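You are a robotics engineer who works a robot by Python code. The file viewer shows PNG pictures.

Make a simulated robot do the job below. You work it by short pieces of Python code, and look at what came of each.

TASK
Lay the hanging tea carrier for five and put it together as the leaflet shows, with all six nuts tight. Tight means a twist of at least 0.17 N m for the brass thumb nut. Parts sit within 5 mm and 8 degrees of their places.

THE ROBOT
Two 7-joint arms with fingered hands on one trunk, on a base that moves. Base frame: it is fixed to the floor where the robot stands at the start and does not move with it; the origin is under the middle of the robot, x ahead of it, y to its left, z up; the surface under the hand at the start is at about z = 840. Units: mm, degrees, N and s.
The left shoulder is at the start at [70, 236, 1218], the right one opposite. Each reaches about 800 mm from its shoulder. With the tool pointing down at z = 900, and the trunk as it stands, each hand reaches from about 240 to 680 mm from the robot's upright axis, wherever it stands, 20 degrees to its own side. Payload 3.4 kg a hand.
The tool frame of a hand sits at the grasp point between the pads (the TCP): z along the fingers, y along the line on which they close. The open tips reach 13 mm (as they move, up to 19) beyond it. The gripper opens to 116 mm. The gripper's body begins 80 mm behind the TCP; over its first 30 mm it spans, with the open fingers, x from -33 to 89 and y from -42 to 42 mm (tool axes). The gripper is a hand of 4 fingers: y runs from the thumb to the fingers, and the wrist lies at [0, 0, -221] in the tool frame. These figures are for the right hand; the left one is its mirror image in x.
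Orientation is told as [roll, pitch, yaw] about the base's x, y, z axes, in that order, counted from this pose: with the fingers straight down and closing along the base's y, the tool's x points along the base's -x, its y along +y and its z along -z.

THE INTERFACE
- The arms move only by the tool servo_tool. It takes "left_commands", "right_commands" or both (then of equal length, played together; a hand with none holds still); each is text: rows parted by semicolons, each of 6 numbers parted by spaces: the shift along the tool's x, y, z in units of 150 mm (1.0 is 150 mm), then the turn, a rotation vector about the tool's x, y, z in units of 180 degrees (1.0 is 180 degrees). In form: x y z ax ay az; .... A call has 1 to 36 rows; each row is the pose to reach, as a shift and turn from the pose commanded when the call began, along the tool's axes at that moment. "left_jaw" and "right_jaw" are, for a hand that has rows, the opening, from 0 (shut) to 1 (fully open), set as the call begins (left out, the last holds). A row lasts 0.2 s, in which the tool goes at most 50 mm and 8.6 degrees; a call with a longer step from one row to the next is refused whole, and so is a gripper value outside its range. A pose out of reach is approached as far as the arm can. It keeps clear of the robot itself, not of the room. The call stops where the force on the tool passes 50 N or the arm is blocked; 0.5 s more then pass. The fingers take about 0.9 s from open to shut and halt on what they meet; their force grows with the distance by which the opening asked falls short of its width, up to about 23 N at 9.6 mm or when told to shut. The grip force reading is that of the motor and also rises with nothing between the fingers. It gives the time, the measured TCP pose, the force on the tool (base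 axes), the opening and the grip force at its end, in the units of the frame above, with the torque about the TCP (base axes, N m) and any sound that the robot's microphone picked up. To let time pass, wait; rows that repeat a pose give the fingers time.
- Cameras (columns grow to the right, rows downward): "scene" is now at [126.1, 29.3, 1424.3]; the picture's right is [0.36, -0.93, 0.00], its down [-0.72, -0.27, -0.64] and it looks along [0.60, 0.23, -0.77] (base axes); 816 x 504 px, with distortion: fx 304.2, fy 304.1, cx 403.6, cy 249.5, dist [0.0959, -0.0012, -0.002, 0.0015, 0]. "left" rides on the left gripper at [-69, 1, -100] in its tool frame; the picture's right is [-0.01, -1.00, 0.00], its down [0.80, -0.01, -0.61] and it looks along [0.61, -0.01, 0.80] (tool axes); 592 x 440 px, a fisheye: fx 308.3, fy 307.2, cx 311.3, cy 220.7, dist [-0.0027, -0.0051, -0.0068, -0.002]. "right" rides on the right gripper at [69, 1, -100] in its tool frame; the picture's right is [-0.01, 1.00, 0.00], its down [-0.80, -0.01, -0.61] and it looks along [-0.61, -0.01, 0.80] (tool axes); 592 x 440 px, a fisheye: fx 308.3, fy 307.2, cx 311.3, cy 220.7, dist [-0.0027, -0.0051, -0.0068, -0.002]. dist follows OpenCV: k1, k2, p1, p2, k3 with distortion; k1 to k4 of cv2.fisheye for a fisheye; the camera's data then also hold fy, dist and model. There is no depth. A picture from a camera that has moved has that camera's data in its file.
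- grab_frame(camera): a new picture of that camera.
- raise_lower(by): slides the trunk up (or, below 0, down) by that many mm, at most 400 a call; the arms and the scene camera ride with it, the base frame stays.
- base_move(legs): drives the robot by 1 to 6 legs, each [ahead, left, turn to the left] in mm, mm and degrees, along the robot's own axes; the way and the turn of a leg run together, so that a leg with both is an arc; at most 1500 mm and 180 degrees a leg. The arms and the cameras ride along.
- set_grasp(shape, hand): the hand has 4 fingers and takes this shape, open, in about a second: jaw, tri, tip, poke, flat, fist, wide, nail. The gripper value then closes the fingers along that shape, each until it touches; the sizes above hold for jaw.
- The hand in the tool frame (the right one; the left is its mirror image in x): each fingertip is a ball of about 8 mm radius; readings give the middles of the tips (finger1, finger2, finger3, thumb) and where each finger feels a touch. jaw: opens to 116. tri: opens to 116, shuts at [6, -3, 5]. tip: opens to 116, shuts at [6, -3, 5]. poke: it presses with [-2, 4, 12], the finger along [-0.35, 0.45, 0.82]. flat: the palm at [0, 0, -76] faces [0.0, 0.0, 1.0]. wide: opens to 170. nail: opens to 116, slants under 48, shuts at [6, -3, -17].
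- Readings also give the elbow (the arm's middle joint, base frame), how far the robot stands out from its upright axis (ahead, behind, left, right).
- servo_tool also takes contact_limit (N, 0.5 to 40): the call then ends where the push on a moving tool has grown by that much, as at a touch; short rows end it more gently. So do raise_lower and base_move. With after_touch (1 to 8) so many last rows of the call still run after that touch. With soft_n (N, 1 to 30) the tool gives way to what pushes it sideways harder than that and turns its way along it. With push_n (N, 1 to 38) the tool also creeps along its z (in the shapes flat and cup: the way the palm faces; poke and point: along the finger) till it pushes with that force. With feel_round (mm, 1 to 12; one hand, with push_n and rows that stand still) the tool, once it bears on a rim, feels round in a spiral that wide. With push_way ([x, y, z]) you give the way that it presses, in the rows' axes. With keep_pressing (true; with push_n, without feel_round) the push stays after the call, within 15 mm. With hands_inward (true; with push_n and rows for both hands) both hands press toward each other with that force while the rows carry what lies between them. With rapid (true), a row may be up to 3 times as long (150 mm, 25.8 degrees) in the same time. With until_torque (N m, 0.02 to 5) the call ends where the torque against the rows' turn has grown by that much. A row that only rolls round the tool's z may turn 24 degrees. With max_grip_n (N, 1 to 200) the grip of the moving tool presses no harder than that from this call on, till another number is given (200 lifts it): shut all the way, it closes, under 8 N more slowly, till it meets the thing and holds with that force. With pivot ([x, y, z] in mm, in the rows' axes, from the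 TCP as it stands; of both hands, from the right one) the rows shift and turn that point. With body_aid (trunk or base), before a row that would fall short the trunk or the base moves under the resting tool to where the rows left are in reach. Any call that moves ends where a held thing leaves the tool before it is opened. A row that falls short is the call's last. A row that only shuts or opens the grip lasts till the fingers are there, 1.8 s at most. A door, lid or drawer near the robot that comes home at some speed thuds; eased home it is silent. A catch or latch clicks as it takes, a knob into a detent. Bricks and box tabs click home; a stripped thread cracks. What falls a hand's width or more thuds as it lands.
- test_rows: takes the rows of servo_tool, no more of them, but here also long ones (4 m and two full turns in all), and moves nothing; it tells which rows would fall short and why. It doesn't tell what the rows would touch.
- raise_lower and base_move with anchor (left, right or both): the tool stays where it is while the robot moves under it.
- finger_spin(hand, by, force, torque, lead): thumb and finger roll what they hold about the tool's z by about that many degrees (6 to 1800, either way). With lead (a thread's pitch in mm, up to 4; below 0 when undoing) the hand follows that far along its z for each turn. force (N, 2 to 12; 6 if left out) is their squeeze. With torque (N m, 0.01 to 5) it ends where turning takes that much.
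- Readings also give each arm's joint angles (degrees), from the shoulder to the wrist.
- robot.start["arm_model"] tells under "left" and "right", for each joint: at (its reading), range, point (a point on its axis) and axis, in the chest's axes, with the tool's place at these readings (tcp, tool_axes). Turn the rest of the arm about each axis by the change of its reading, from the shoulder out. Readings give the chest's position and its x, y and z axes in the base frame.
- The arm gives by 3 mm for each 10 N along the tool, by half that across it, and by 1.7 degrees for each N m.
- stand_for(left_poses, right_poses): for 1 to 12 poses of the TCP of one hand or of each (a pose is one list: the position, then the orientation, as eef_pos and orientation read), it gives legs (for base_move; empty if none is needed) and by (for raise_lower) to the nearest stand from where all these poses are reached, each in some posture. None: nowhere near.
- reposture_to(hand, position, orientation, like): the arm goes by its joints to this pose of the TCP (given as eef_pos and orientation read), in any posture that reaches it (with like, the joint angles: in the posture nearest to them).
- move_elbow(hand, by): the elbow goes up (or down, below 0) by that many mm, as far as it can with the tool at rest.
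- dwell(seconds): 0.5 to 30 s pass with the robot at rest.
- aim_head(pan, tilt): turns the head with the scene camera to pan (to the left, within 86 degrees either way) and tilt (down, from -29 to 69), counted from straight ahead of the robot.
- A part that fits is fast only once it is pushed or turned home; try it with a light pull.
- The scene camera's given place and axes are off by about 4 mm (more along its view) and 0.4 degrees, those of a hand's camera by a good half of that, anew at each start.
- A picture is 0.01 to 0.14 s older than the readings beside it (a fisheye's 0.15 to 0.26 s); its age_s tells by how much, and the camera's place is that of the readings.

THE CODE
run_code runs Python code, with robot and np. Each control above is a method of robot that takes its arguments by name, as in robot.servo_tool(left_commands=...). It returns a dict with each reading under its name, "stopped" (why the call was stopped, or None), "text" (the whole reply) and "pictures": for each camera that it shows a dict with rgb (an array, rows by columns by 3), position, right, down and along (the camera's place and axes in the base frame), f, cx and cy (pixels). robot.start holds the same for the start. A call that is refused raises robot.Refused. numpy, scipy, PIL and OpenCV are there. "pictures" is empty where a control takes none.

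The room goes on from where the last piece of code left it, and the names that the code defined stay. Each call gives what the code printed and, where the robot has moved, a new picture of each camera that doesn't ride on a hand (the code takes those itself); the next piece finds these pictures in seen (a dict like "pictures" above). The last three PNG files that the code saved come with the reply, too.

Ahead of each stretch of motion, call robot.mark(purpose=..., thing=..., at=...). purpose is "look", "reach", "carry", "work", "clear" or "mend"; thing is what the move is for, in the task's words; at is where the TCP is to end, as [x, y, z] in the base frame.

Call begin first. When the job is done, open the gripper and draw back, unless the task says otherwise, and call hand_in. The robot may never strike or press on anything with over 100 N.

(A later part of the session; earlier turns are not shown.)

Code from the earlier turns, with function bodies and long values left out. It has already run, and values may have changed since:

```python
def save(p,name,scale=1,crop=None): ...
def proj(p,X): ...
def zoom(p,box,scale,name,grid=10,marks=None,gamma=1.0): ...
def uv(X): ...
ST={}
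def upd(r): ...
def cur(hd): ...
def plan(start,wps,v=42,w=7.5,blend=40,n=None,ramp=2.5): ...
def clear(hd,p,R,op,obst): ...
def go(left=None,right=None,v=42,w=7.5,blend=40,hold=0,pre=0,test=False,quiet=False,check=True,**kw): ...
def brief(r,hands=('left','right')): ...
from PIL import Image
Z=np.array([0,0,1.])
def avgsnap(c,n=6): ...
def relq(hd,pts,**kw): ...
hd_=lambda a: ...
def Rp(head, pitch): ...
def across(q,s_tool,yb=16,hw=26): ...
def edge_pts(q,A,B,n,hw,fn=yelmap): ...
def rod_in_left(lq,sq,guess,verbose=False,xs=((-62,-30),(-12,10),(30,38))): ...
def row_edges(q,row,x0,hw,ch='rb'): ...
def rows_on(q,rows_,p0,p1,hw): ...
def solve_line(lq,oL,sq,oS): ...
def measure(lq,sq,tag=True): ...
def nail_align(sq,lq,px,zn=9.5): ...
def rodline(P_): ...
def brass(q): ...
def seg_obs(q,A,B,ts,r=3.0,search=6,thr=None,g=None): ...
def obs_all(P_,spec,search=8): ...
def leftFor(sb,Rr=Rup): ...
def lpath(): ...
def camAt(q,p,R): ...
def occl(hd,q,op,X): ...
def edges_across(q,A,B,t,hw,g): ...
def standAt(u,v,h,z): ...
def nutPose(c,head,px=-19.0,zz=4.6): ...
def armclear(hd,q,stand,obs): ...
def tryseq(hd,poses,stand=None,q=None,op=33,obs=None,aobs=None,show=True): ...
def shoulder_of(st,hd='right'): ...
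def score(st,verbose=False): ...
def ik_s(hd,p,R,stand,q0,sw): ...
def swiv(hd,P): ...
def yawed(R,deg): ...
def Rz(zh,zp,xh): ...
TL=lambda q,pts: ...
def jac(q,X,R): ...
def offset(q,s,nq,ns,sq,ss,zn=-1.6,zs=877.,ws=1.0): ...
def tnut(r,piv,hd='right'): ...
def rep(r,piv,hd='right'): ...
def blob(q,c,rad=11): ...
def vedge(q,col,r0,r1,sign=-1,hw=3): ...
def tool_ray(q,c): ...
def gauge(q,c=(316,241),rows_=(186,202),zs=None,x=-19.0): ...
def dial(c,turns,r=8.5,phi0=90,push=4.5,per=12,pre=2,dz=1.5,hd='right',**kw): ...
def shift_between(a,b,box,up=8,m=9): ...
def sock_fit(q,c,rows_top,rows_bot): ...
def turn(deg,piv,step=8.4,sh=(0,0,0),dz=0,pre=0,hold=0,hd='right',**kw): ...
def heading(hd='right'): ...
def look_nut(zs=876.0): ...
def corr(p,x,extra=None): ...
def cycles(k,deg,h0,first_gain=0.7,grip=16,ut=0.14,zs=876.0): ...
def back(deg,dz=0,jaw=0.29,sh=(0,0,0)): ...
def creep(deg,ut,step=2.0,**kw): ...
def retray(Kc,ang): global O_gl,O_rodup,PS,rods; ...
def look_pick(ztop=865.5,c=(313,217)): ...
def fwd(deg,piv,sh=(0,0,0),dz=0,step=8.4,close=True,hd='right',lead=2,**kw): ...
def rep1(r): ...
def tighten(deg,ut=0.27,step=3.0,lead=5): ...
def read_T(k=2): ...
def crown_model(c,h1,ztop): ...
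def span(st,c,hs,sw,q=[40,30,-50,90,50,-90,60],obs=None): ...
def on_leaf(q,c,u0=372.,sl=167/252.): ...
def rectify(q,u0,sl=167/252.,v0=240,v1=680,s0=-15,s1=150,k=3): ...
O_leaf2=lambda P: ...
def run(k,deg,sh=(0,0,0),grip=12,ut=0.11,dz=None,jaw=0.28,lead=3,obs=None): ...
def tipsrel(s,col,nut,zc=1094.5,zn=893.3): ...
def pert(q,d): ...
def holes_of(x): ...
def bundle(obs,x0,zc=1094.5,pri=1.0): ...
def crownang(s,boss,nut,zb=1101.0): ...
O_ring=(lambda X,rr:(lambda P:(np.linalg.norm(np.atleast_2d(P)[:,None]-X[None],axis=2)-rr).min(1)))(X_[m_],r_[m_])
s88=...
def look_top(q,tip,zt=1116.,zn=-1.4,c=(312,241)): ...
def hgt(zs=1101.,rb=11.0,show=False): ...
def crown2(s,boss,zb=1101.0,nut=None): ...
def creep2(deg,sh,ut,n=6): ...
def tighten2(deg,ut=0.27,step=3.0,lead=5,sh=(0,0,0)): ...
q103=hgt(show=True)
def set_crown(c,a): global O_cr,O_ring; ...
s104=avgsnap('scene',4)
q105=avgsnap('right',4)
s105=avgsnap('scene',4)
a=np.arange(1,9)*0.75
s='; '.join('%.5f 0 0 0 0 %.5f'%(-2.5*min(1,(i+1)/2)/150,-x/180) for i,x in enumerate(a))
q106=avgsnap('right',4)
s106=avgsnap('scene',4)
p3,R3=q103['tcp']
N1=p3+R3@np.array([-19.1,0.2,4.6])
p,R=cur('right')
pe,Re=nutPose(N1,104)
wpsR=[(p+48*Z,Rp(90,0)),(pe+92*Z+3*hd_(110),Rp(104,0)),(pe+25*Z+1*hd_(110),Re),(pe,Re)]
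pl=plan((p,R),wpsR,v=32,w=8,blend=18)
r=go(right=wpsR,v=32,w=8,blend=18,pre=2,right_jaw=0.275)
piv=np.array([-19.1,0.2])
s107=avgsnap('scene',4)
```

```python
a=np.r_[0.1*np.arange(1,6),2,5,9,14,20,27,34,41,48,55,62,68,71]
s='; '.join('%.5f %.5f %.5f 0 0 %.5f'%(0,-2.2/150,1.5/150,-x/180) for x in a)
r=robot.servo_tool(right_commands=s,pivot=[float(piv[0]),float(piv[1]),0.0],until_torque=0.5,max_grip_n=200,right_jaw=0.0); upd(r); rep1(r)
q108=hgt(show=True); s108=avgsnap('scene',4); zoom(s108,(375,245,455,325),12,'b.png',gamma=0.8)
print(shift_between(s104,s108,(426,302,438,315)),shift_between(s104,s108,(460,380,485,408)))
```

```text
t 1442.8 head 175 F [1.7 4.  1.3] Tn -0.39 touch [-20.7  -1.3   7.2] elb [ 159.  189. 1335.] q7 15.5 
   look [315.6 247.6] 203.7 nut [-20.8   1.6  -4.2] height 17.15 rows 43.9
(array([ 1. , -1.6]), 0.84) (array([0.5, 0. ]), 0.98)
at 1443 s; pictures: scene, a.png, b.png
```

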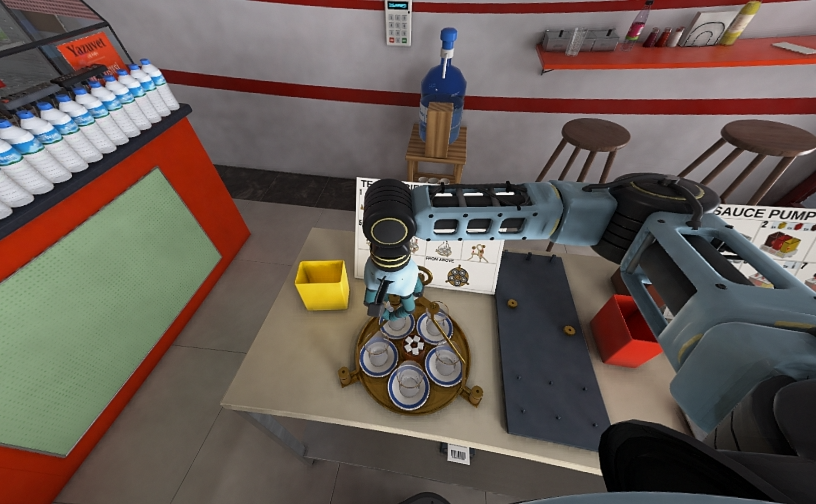

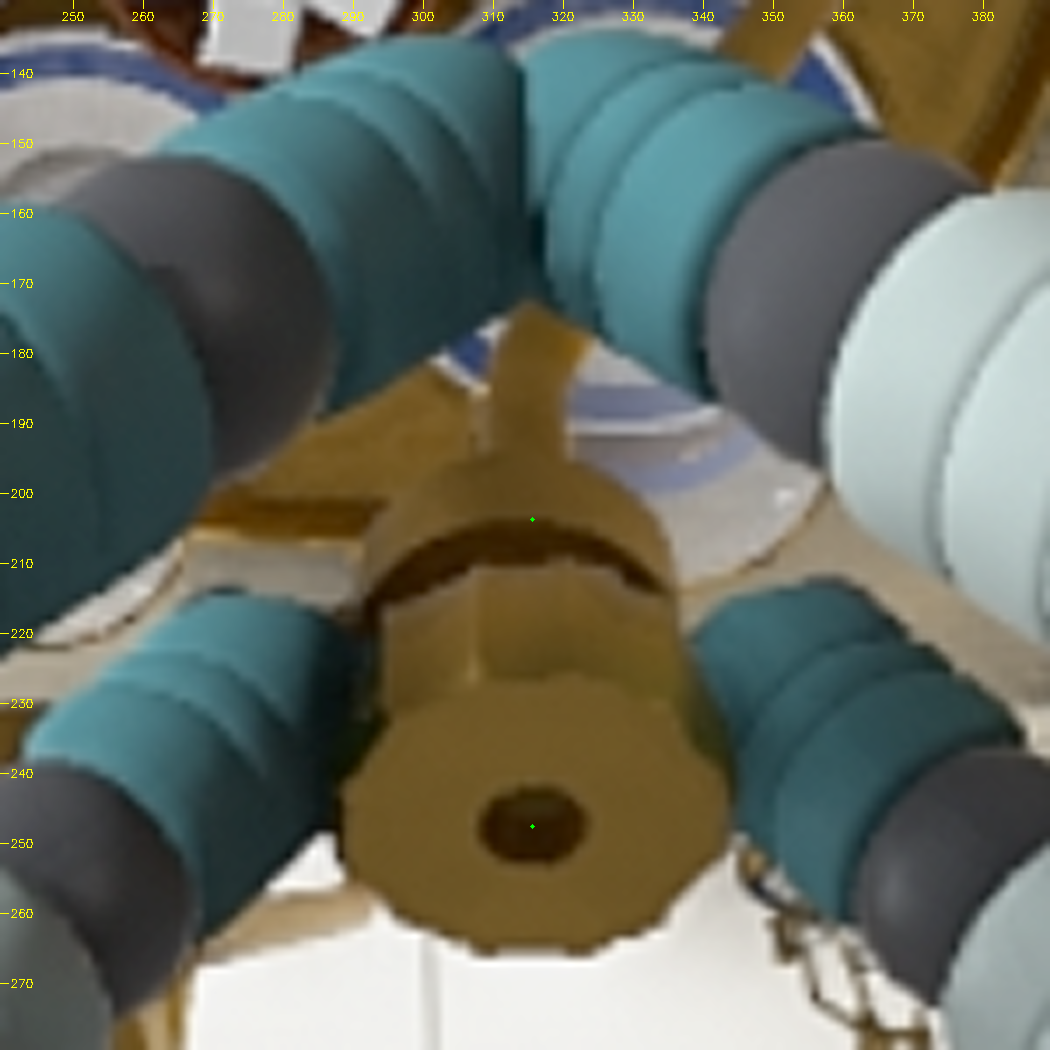

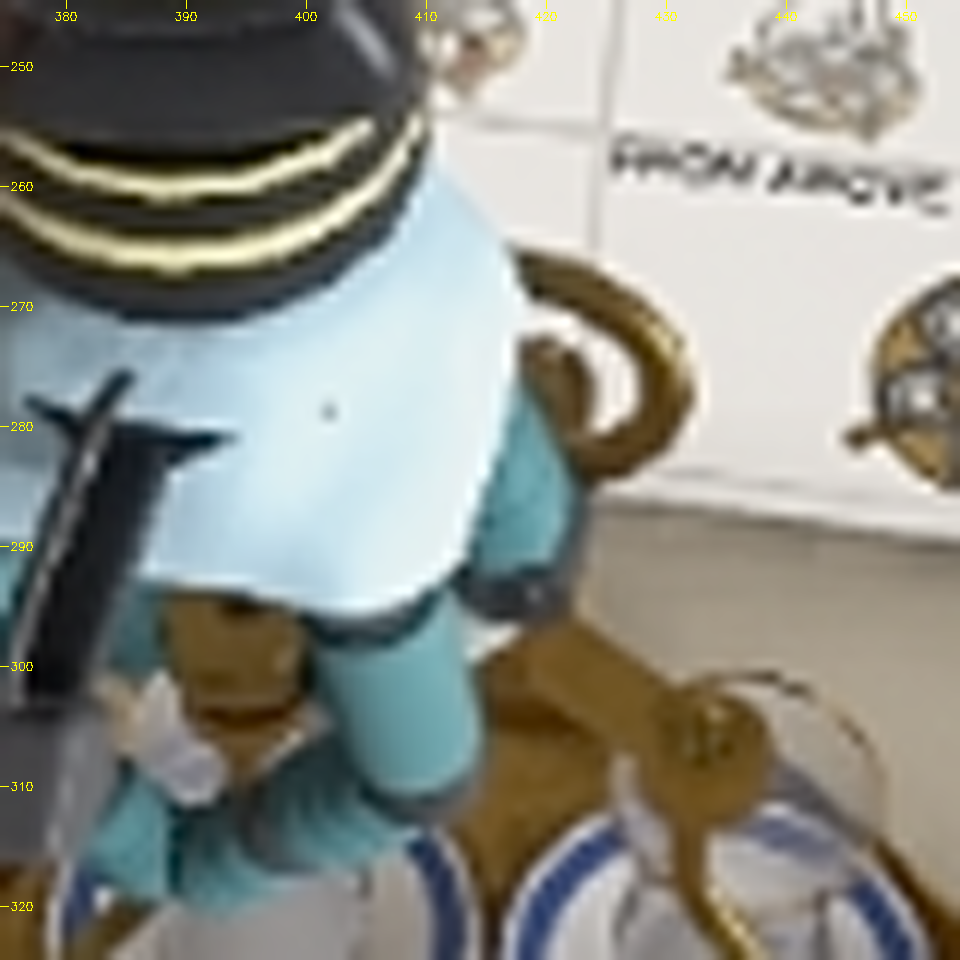

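```python
print(ST['right_touch'],ST['right_eef_pos'],ST['right_orientation'],ST['right_ft_force'],ST['right_wrist_torque']); print(r['text'])
zoom(q108,(230,170,380,300),7,'a.png',gamma=0.55)
l108=avgsnap('left',3); save(l108,'b.png',6,(520,0,592,110))
```

```text
[None, [-18.7, 12.0, 4.8], [-22.7, -14.6, 9.7], None] [389.1, 557.7, 1114.0] [0.1, 0.4, 3.2] [-1.9, 3.9, -1.3] [-0.08, 0.14, -0.31]
time: 1442.8
left_eef_pos: [190.6, 942.5, 1337.7]
left_orientation: [83.5, -46.4, -88.3]
left_ft_force: [0.1, -0.2, -0.4]
left_wrist_torque: [-0.02, -0.01, -0.02]
left_grip_width: 28.3
left_finger_force: 0.0
left_shape: jaw
left_fingertips: [[-19.0, 22.4, 4.8], [19.3, 22.1, 5.1], [19.4, -22.4, 5.1], [-18.8, -21.8, 3.8]]
left_joint angles: [-33.9, 58.9, 43.8, 122.4, 126.7, -37.0, -5.8]
left_elbow: [-278.0, 796.0, 1273.2]
right_eef_pos: [389.1, 557.7, 1114.0]
right_orientation: [0.1, 0.4, 3.2]
right_ft_force: [-1.9, 3.9, -1.3]
right_wrist_torque: [-0.08, 0.14, -0.31]
right_grip_width: 5.7
right_finger_force: 22.7
right_shape: tip
right_fingertips: [[18.4, 4.9, 4.0], [-19.0, 16.9, 4.7], [-18.7, -16.5, 4.3], [19.9, -4.5, 2.5]]
right_touch: [-, [-18.7, 12.0, 4.8], [-22.7, -14.6, 9.7], -]
right_joint angles: [76.3, 40.0, -84.3, 112.9, 79.4, -90.8, 15.5]
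right_elbow: [459.5, 257.3, 1335.3]
right joints allow a turn about the tool's z of: [160.0, -180.0]
trunk travel left (down, up): [-894.0, 46.0]
robot x, y, heading: [-4.3, 397.9, 36.7]
stands out: [519.0, 263.0, 548.0, 450.0]
chest position: [-6.1, 401.3, 1388.2]
chest axes: [[0.8038, 0.595, -0.0022], [-0.595, 0.8038, -0.0021], [0.0005, 0.003, 1.0]]
head pan, tilt: [-20.0, 48.0]
at 1443 s; pictures: a.png, b.png
```

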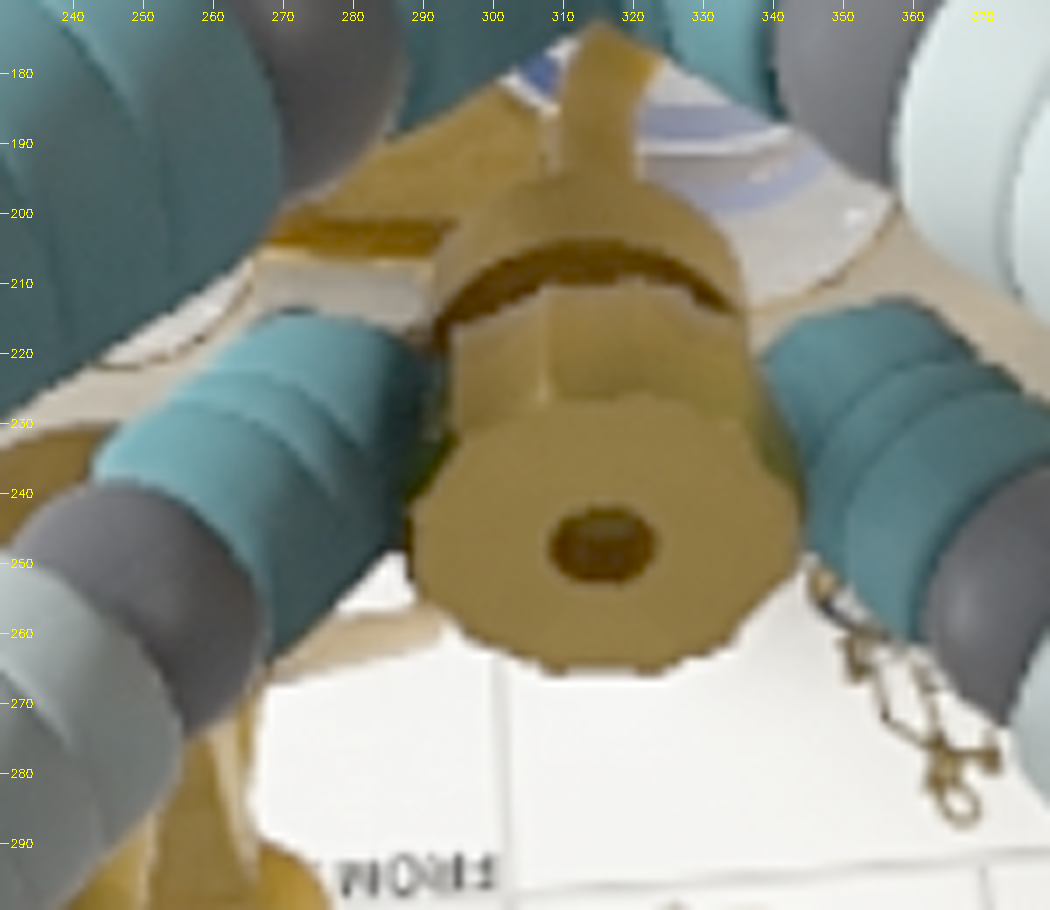

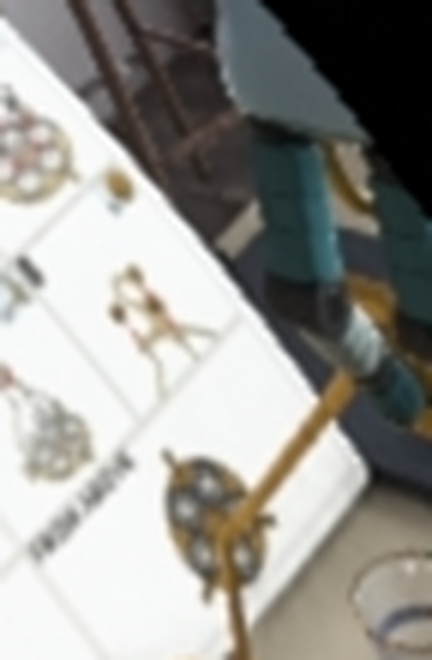

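```python
r=turn(3,piv,step=3,pre=1,sh=(0,0,-3.0),right_jaw=0.275); rep1(r); print(ST['right_eef_pos'])
q109=hgt(show=True); s109=avgsnap('scene',4); zoom(s109,(375,245,455,325),12,'b.png',gamma=0.8)
def cshift(s,ref=None):
    ref=ref or s107
    c=shift_between(ref,s,(460,380,485,408))[0]; a=shift_between(ref,s,(426,302,438,315)); b=shift_between(ref,s,(424,268,433,286),m=5)
    print('camera',c,'right boss',a[0]-c,a[1],'ring right side',b[0]-c,b[1])
cshift(s109); cshift(s88)
```

```text
t 1444.9 head 173 F [-0.4 -1.3 -0.2] Tn 0.07 touch None elb [ 165.  191. 1338.] q7 18.2 
[389.5, 557.5, 1117.8]
   look [320.2 239.1] 196.6 nut [-19.6   3.6  -0.1] height 16.93 rows 42.4
camera [0. 0.] right boss [ 0.1 -1.1] 0.84 ring right side [-0.1 -0.8] 0.97
camera [-0.5 -0.4] right boss [ 0.2 -1.9] 0.83 ring right side [-0.6 -1.4] 0.94
at 1445 s; pictures: scene, a.png, b.png
```

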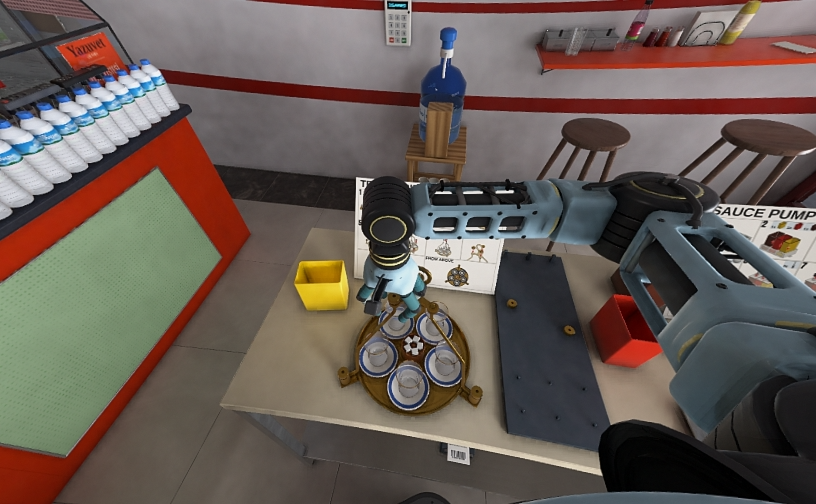

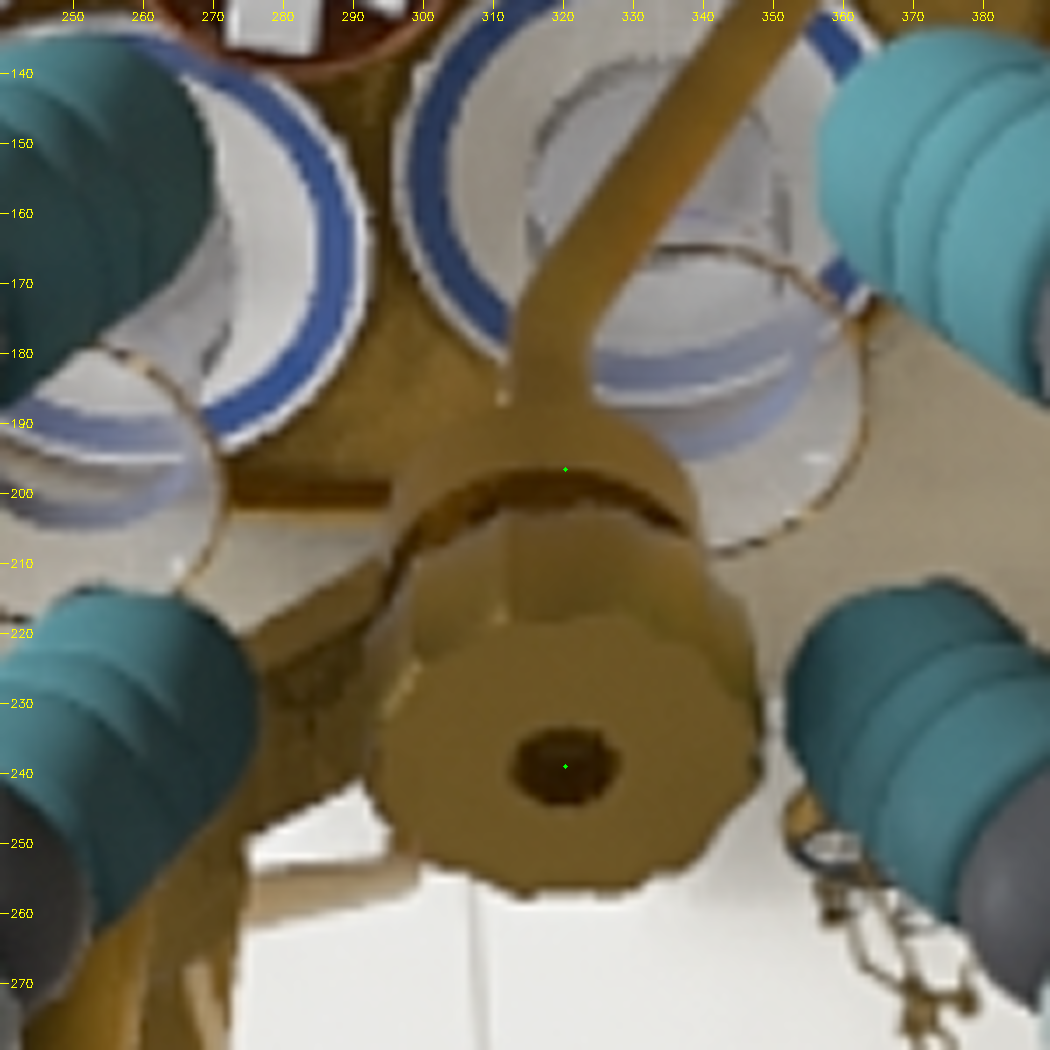

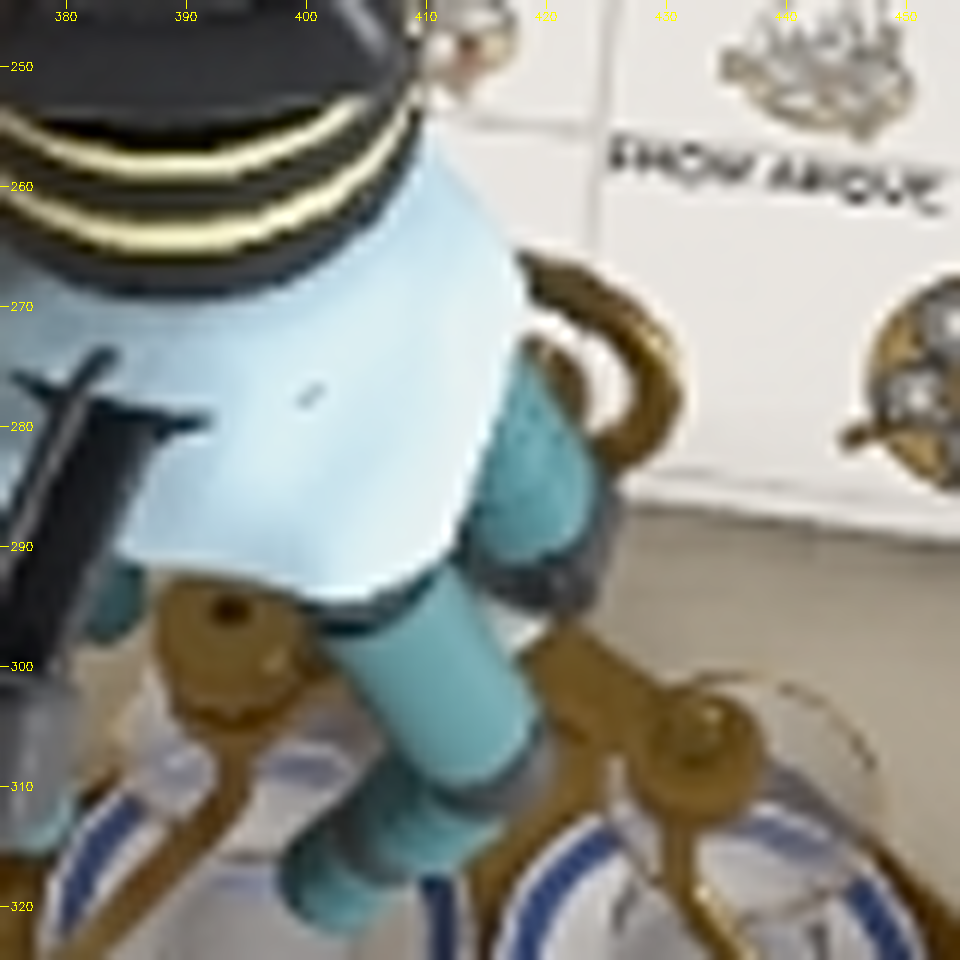

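```python
p,R=cur('right'); t_=R.T@hd_(210)
pts=[(-0.3,2.4,0)]*3+[(-0.3+t_[0]*a,2.4+t_[1]*a,0) for a in (0.3,1.5,3,4.5,5.5,5.5)]
r=relq('right',pts,right_jaw=0.0,max_grip_n=200); rep1(r); print(ST['right_eef_pos'],ST['right_touch'])
q110=hgt(show=True); s110=avgsnap('scene',4); zoom(s110,(375,245,455,325),12,'b.png',gamma=0.8); cshift(s110)
```

```text
t 1446.8 head 172 F [-2.6  1.6  2. ] Tn -0.08 touch [-18.5   1.    3.5] elb [ 159.  191. 1339.] q7 18.9 
[387.6, 557.8, 1118.3] [None, [-18.2, 12.3, 3.5], [-18.8, -10.4, 3.5], None]
   look [315.8 241.2] 198.8 nut [-21.1   1.7   0.2] height 17.05 rows 42.3
camera [0.1 0.4] right boss [ 0.6 -0.4] 0.93 ring right side [ 0.  -0.4] 0.97
at 1447 s; pictures: scene, a.png, b.png
```

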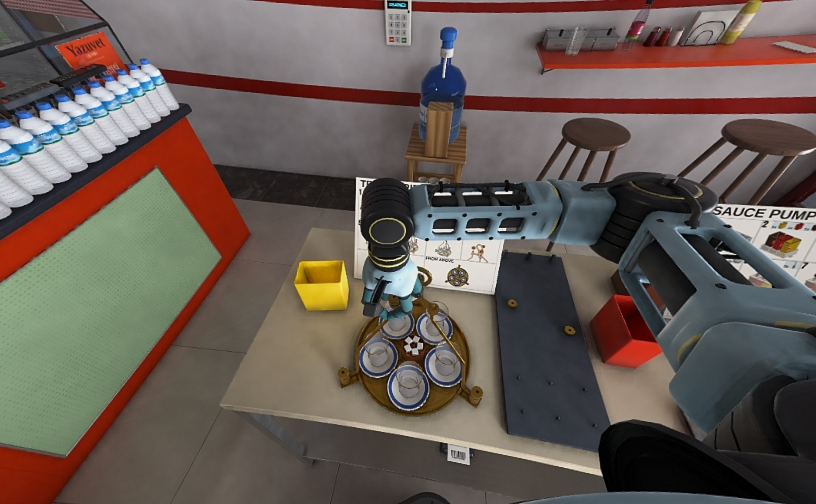

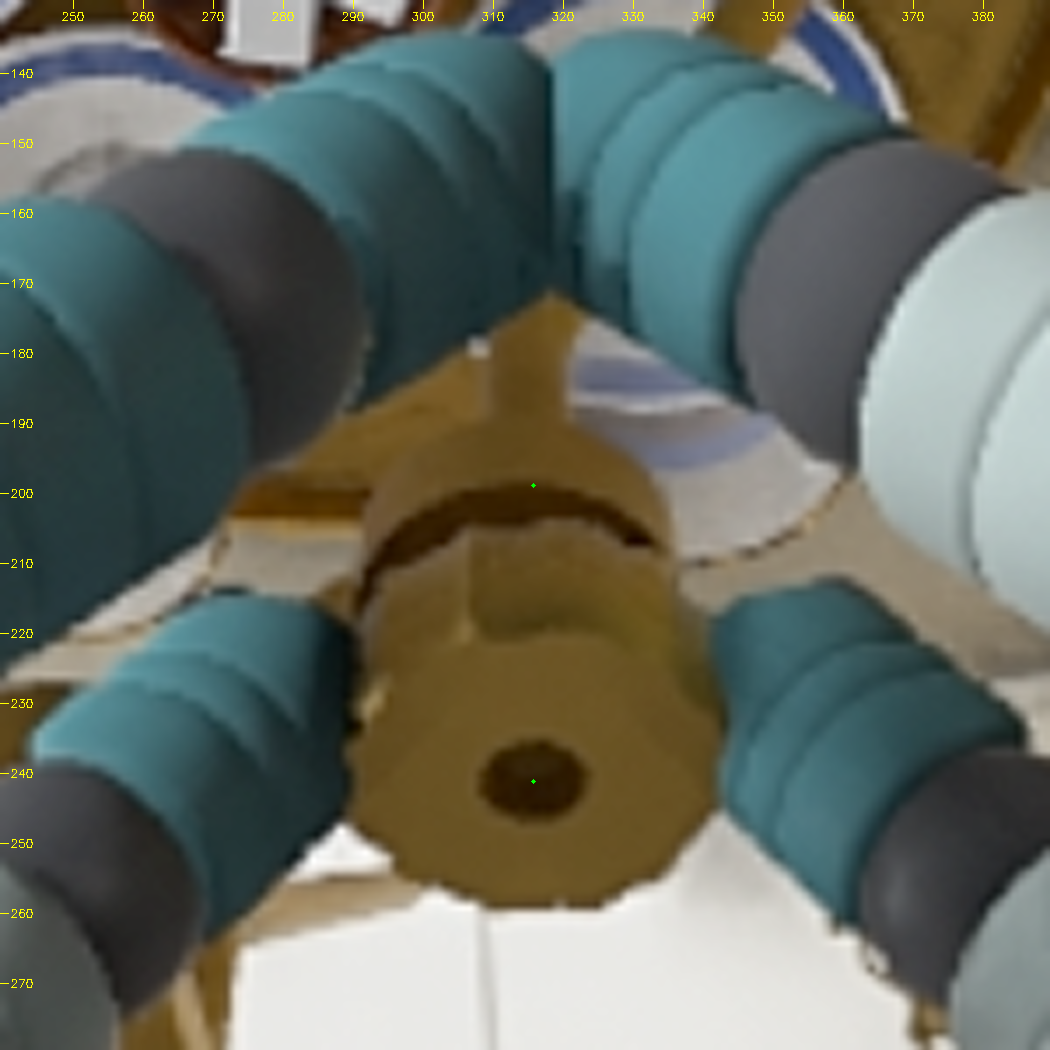

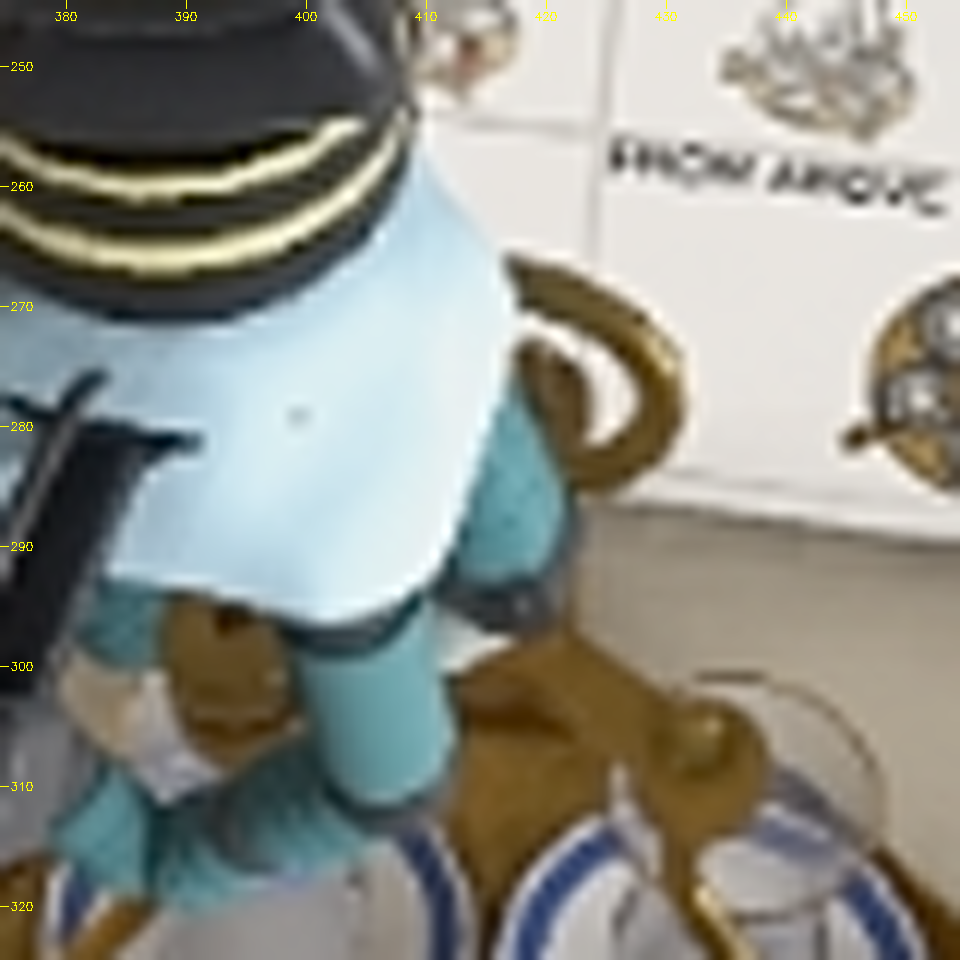

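```python
p,R=cur('right'); sh=R.T@(3.0*hd_(30))
r=turn(78,piv,step=20,pre=1,sh=(sh[0],sh[1],0.4),rapid=True,right_jaw=0.275); rep1(r); print(ST['right_eef_pos'])
q111=hgt(show=True); s111=avgsnap('scene',4); cshift(s111)
```

```text
t 1449.2 head 95 F [-0.7  0.5  0.6] Tn -0.01 touch None elb [ 158.  208. 1322.] q7 92.6 
[403.4, 578.1, 1117.4]
   look [313.6 242.1] 200.8 nut [-21.6   0.8   0.2] height 16.21 rows 41.3
camera [0.  0.1] right boss [ 0.6 -0.2] 0.94 ring right side [ 0.1 -0.2] 0.97
at 1449 s; pictures: scene, a.png
```

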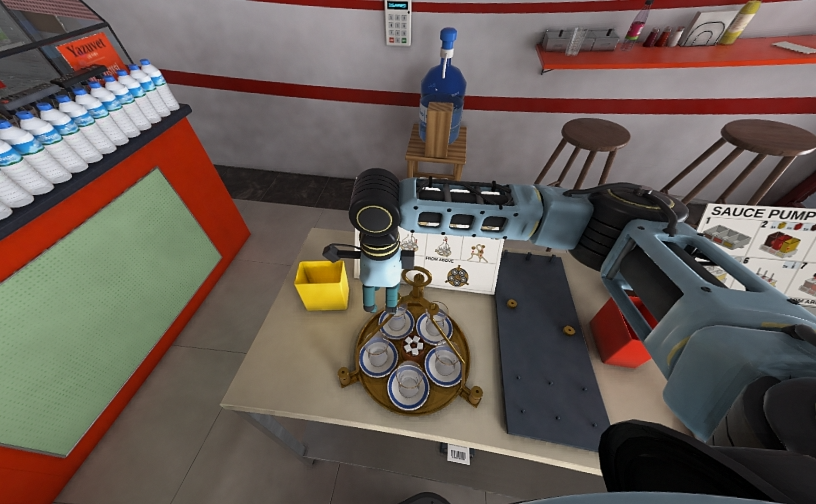

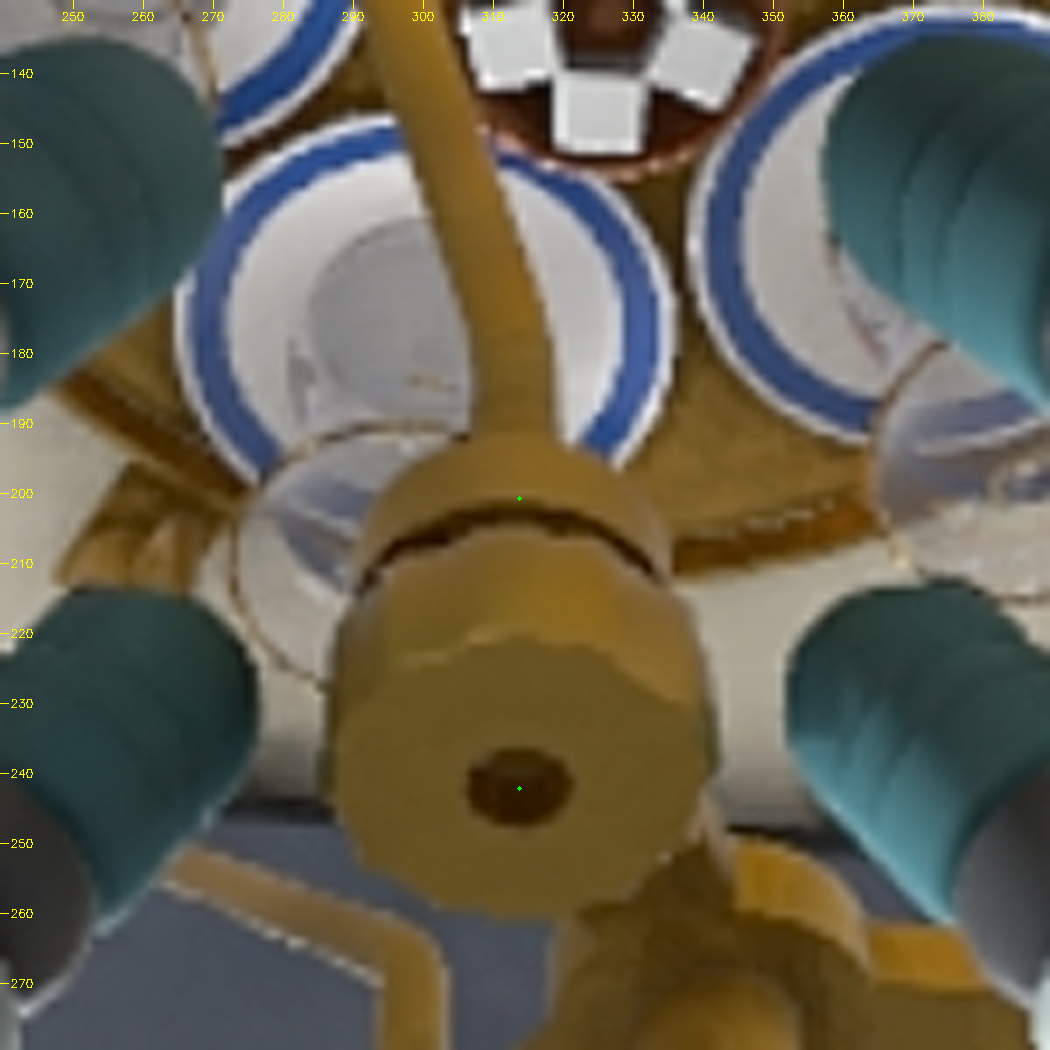

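```python
def turn2(a,sh,ut=0.5,**kw):
    s='; '.join('%.5f %.5f %.5f 0 0 %.5f'%(h[0]/150,h[1]/150,h[2]/150,x/180) for x,h in zip(a,sh))
    r=robot.servo_tool(right_commands=s,pivot=[float(piv[0]),float(piv[1]),0.0],until_torque=ut,**kw); upd(r); rep1(r); return r
a=-np.r_[0.1*np.arange(1,5),2,6,12,18,23,25]
r=turn2(a,[(-1.5,0,0)]*len(a),max_grip_n=200,right_jaw=0.0)
p,R=cur('right'); t_=R.T@hd_(210)
a=-np.r_[3,9,16,23,30,37,43,47,48]
r=turn2(a,[t_*5*min(1,(i+1)/8) for i in range(len(a))])
q112=hgt(show=True); s112=avgsnap('scene',4); zoom(s112,(375,245,455,325),12,'b.png',gamma=0.8); cshift(s112)
```

```text
t 1451.6 head 119 F [-0.   0.   1.6] Tn -0.10 touch [-18.3   0.5   4.3] elb [ 159.  202. 1328.] q7 69.6 
t 1453.9 head 168 F [-2.6  4.3  2. ] Tn -0.09 touch [-18.4   1.4   3.8] elb [ 160.  189. 1337.] q7 23.9 
   look [316.8 240.5] 198.3 nut [-20.2   2.2  -0.4] height 16.69 rows 42.2
camera [0.  0.8] right boss [ 1.1 -1.1] 0.87 ring right side [ 0.2 -0.4] 0.94
at 1455 s; pictures: scene, a.png, b.png
```

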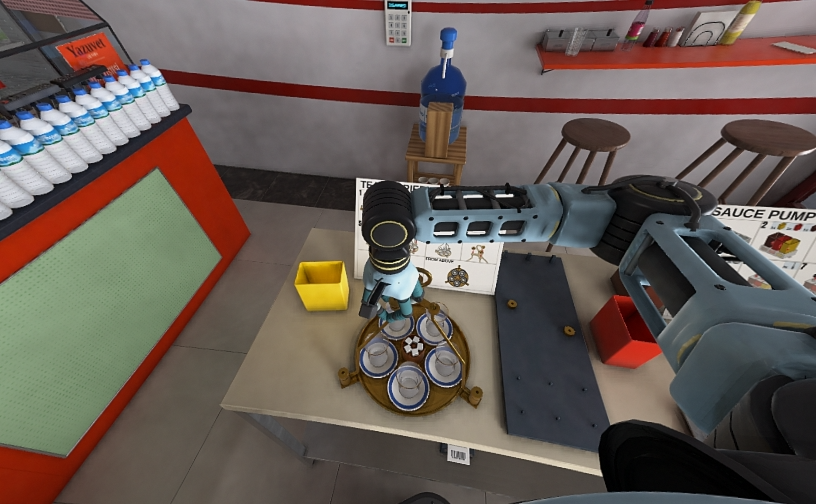

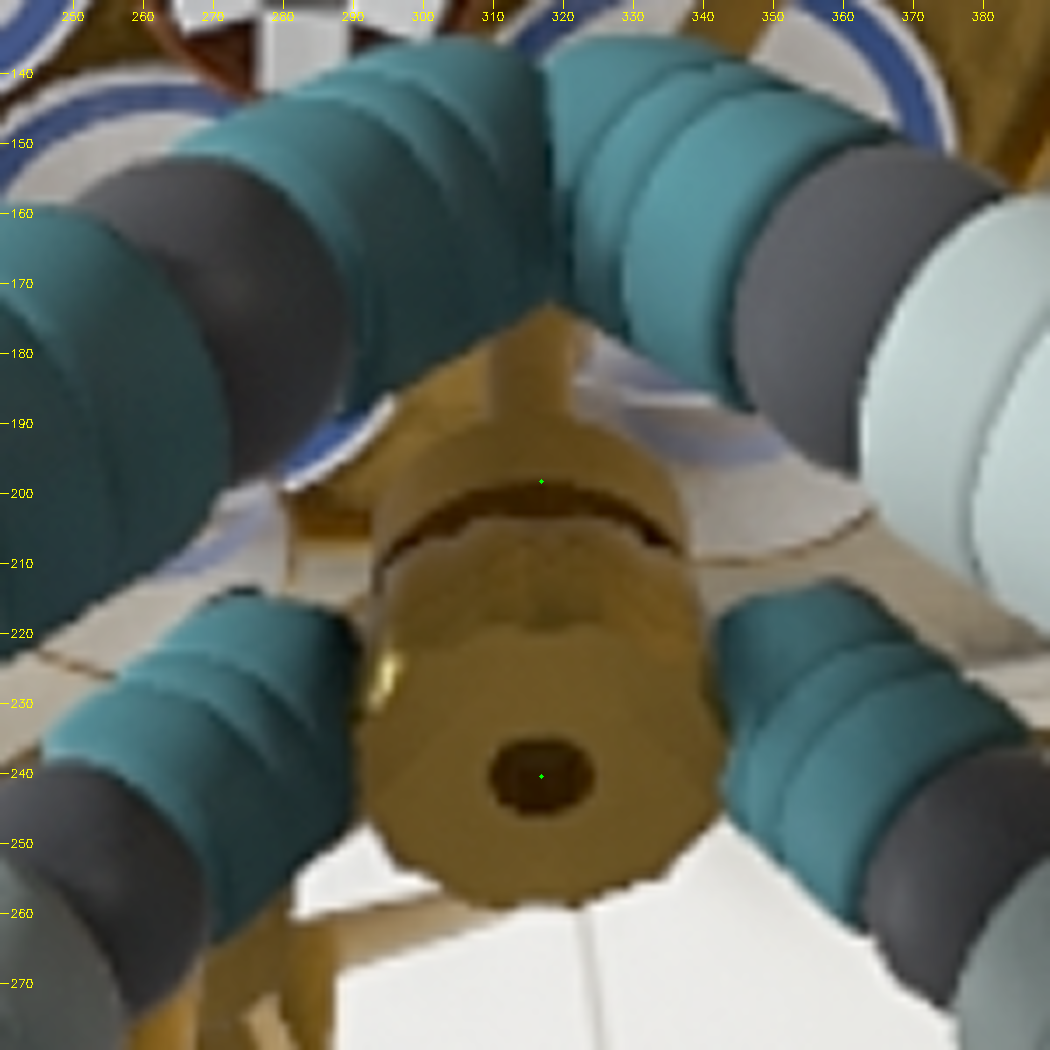

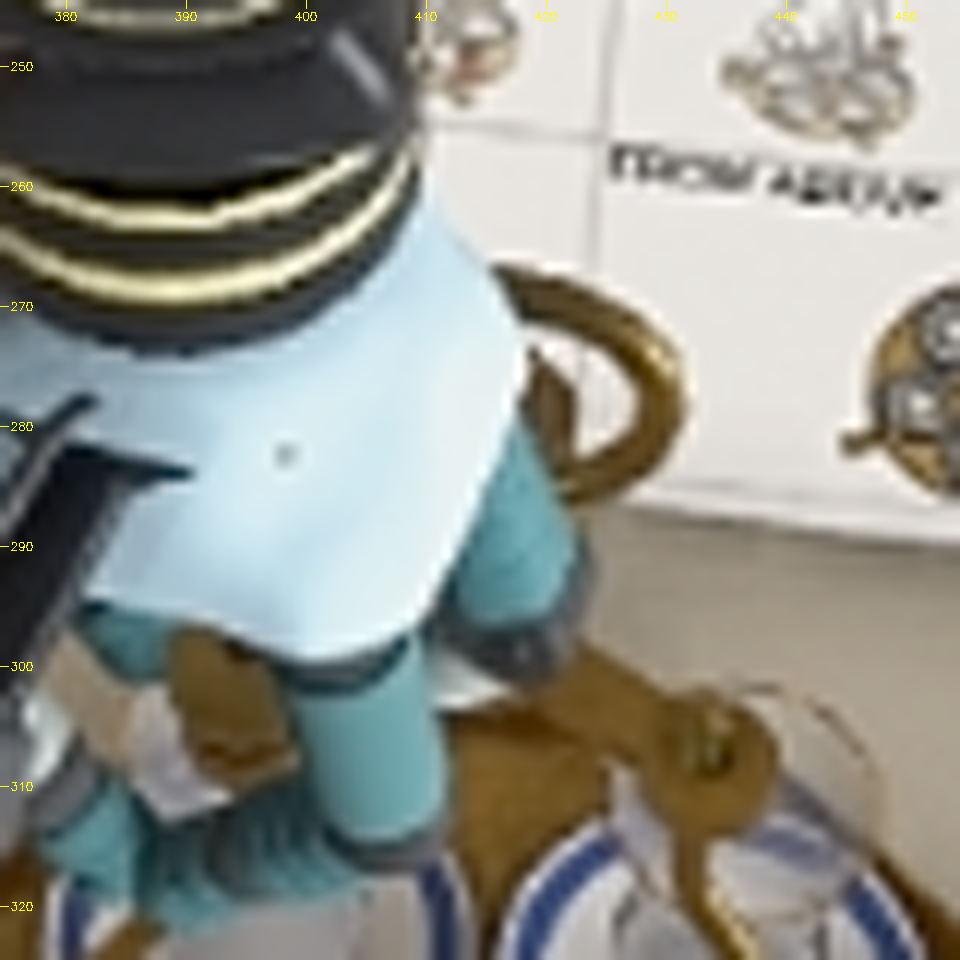

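```python
mk=lambda s,T:[proj(s,T[k]+1101*Z+11*hd_(b))[0] for k in T for b in range(0,360,15)]
T107=crown2(s107,{'far':(418.7,278.0),'right':(431.6,309.2)})
T112=crown2(s112,{'far':(416.9,279.0),'right':(432.9,308.6)})
a=zoom(s107,(380,262,445,322),8,'t.png',gamma=0.7,marks=mk(s107,T107)); b=zoom(s112,(380,262,445,322),8,'t.png',gamma=0.7,marks=mk(s112,T112))
Image.fromarray(np.hstack([a,b])).save('a.png')
save(q112,'b.png',2)
```

```text
nuts {'left': array([342.5, 371.5]), 'right': array([476.5, 390.6])} tray [170.4 459.5] angle 0.74 crown centre 169.2 459.7 crown angle to tray -5.8 scale 1.017
nuts {'left': array([342.4, 372.2]), 'right': array([476.7, 391.6])} tray [170.1 459.7] angle 0.68 crown centre 168.9 459.8 crown angle to tray -0.3 scale 1.000
at 1455 s; pictures: t.png, a.png, b.png
```

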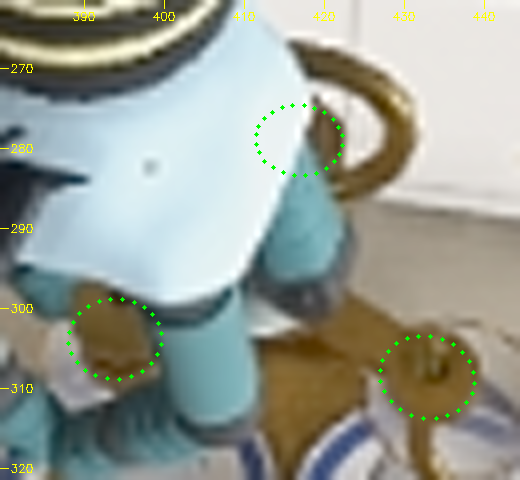

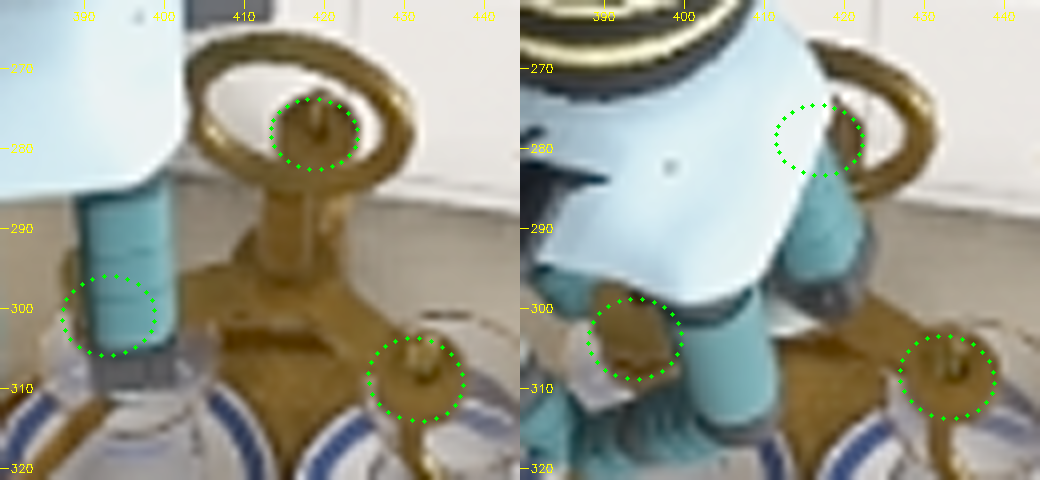

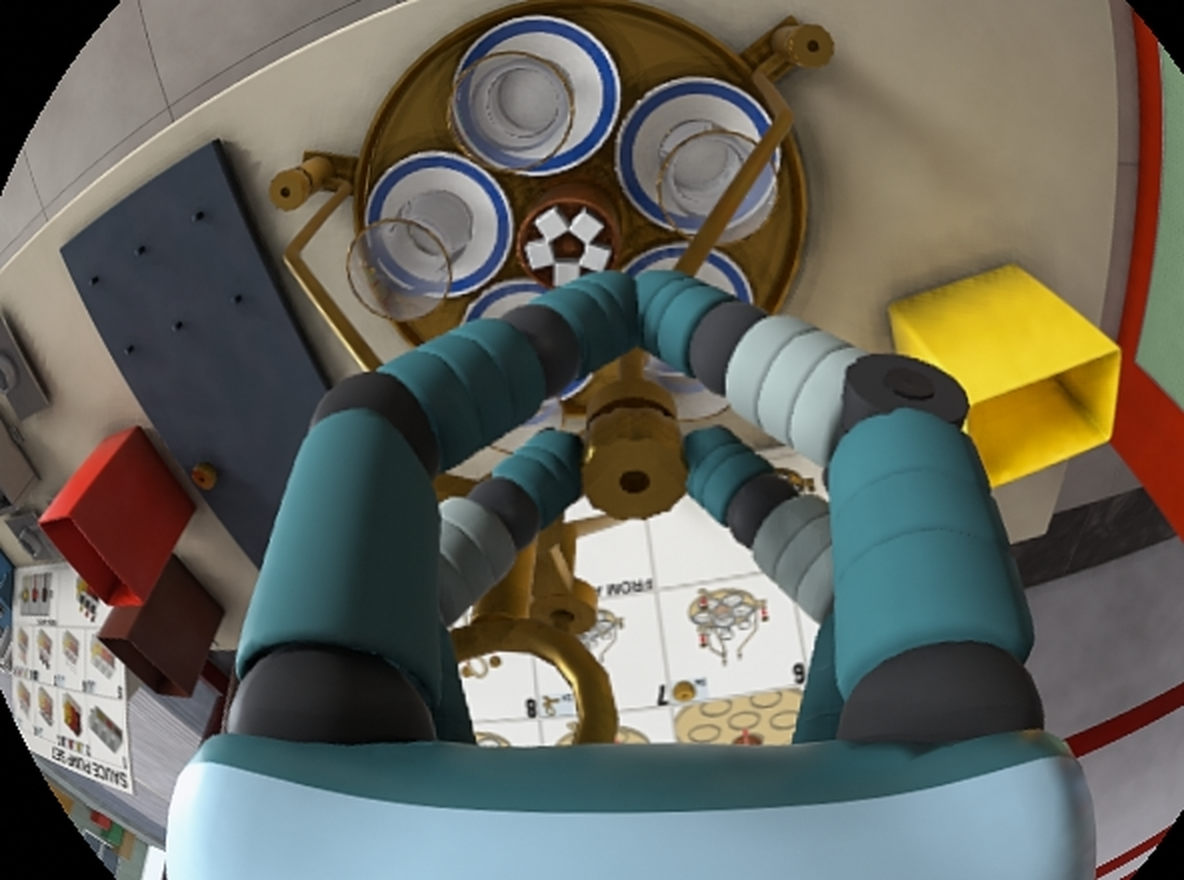

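```python
p,R=cur('right'); t_=R.T@hd_(212)
r=relq('right',[tuple(t_*a) for a in (0.8,1.6,2.4,3.0,3.4,3.4,3.4,2.2,1.2)],contact_limit=7); rep1(r); print(ST['right_eef_pos'])
q113=hgt(show=True); s113=avgsnap('scene',4); cshift(s113)
b=zoom(s113,(380,262,445,322),14,'b.png',gamma=0.7,marks=mk(s113,T112))
```

```text
t 1459.0 head 168 F [-2.   3.6  1.4] Tn -0.04 touch [-18.8   0.6   4.1] elb [ 161.  188. 1334.] q7 24.3 
[384.5, 554.3, 1117.9]
   look [316.7 240.5] 199.4 nut [-21.2   2.2   0.8] height 16.12 rows 41.0
camera [0.  0.5] right boss [ 1.8 -1.9] 0.85 ring right side [ 0.1 -0.6] 0.94
at 1460 s; pictures: scene, a.png, b.png
```

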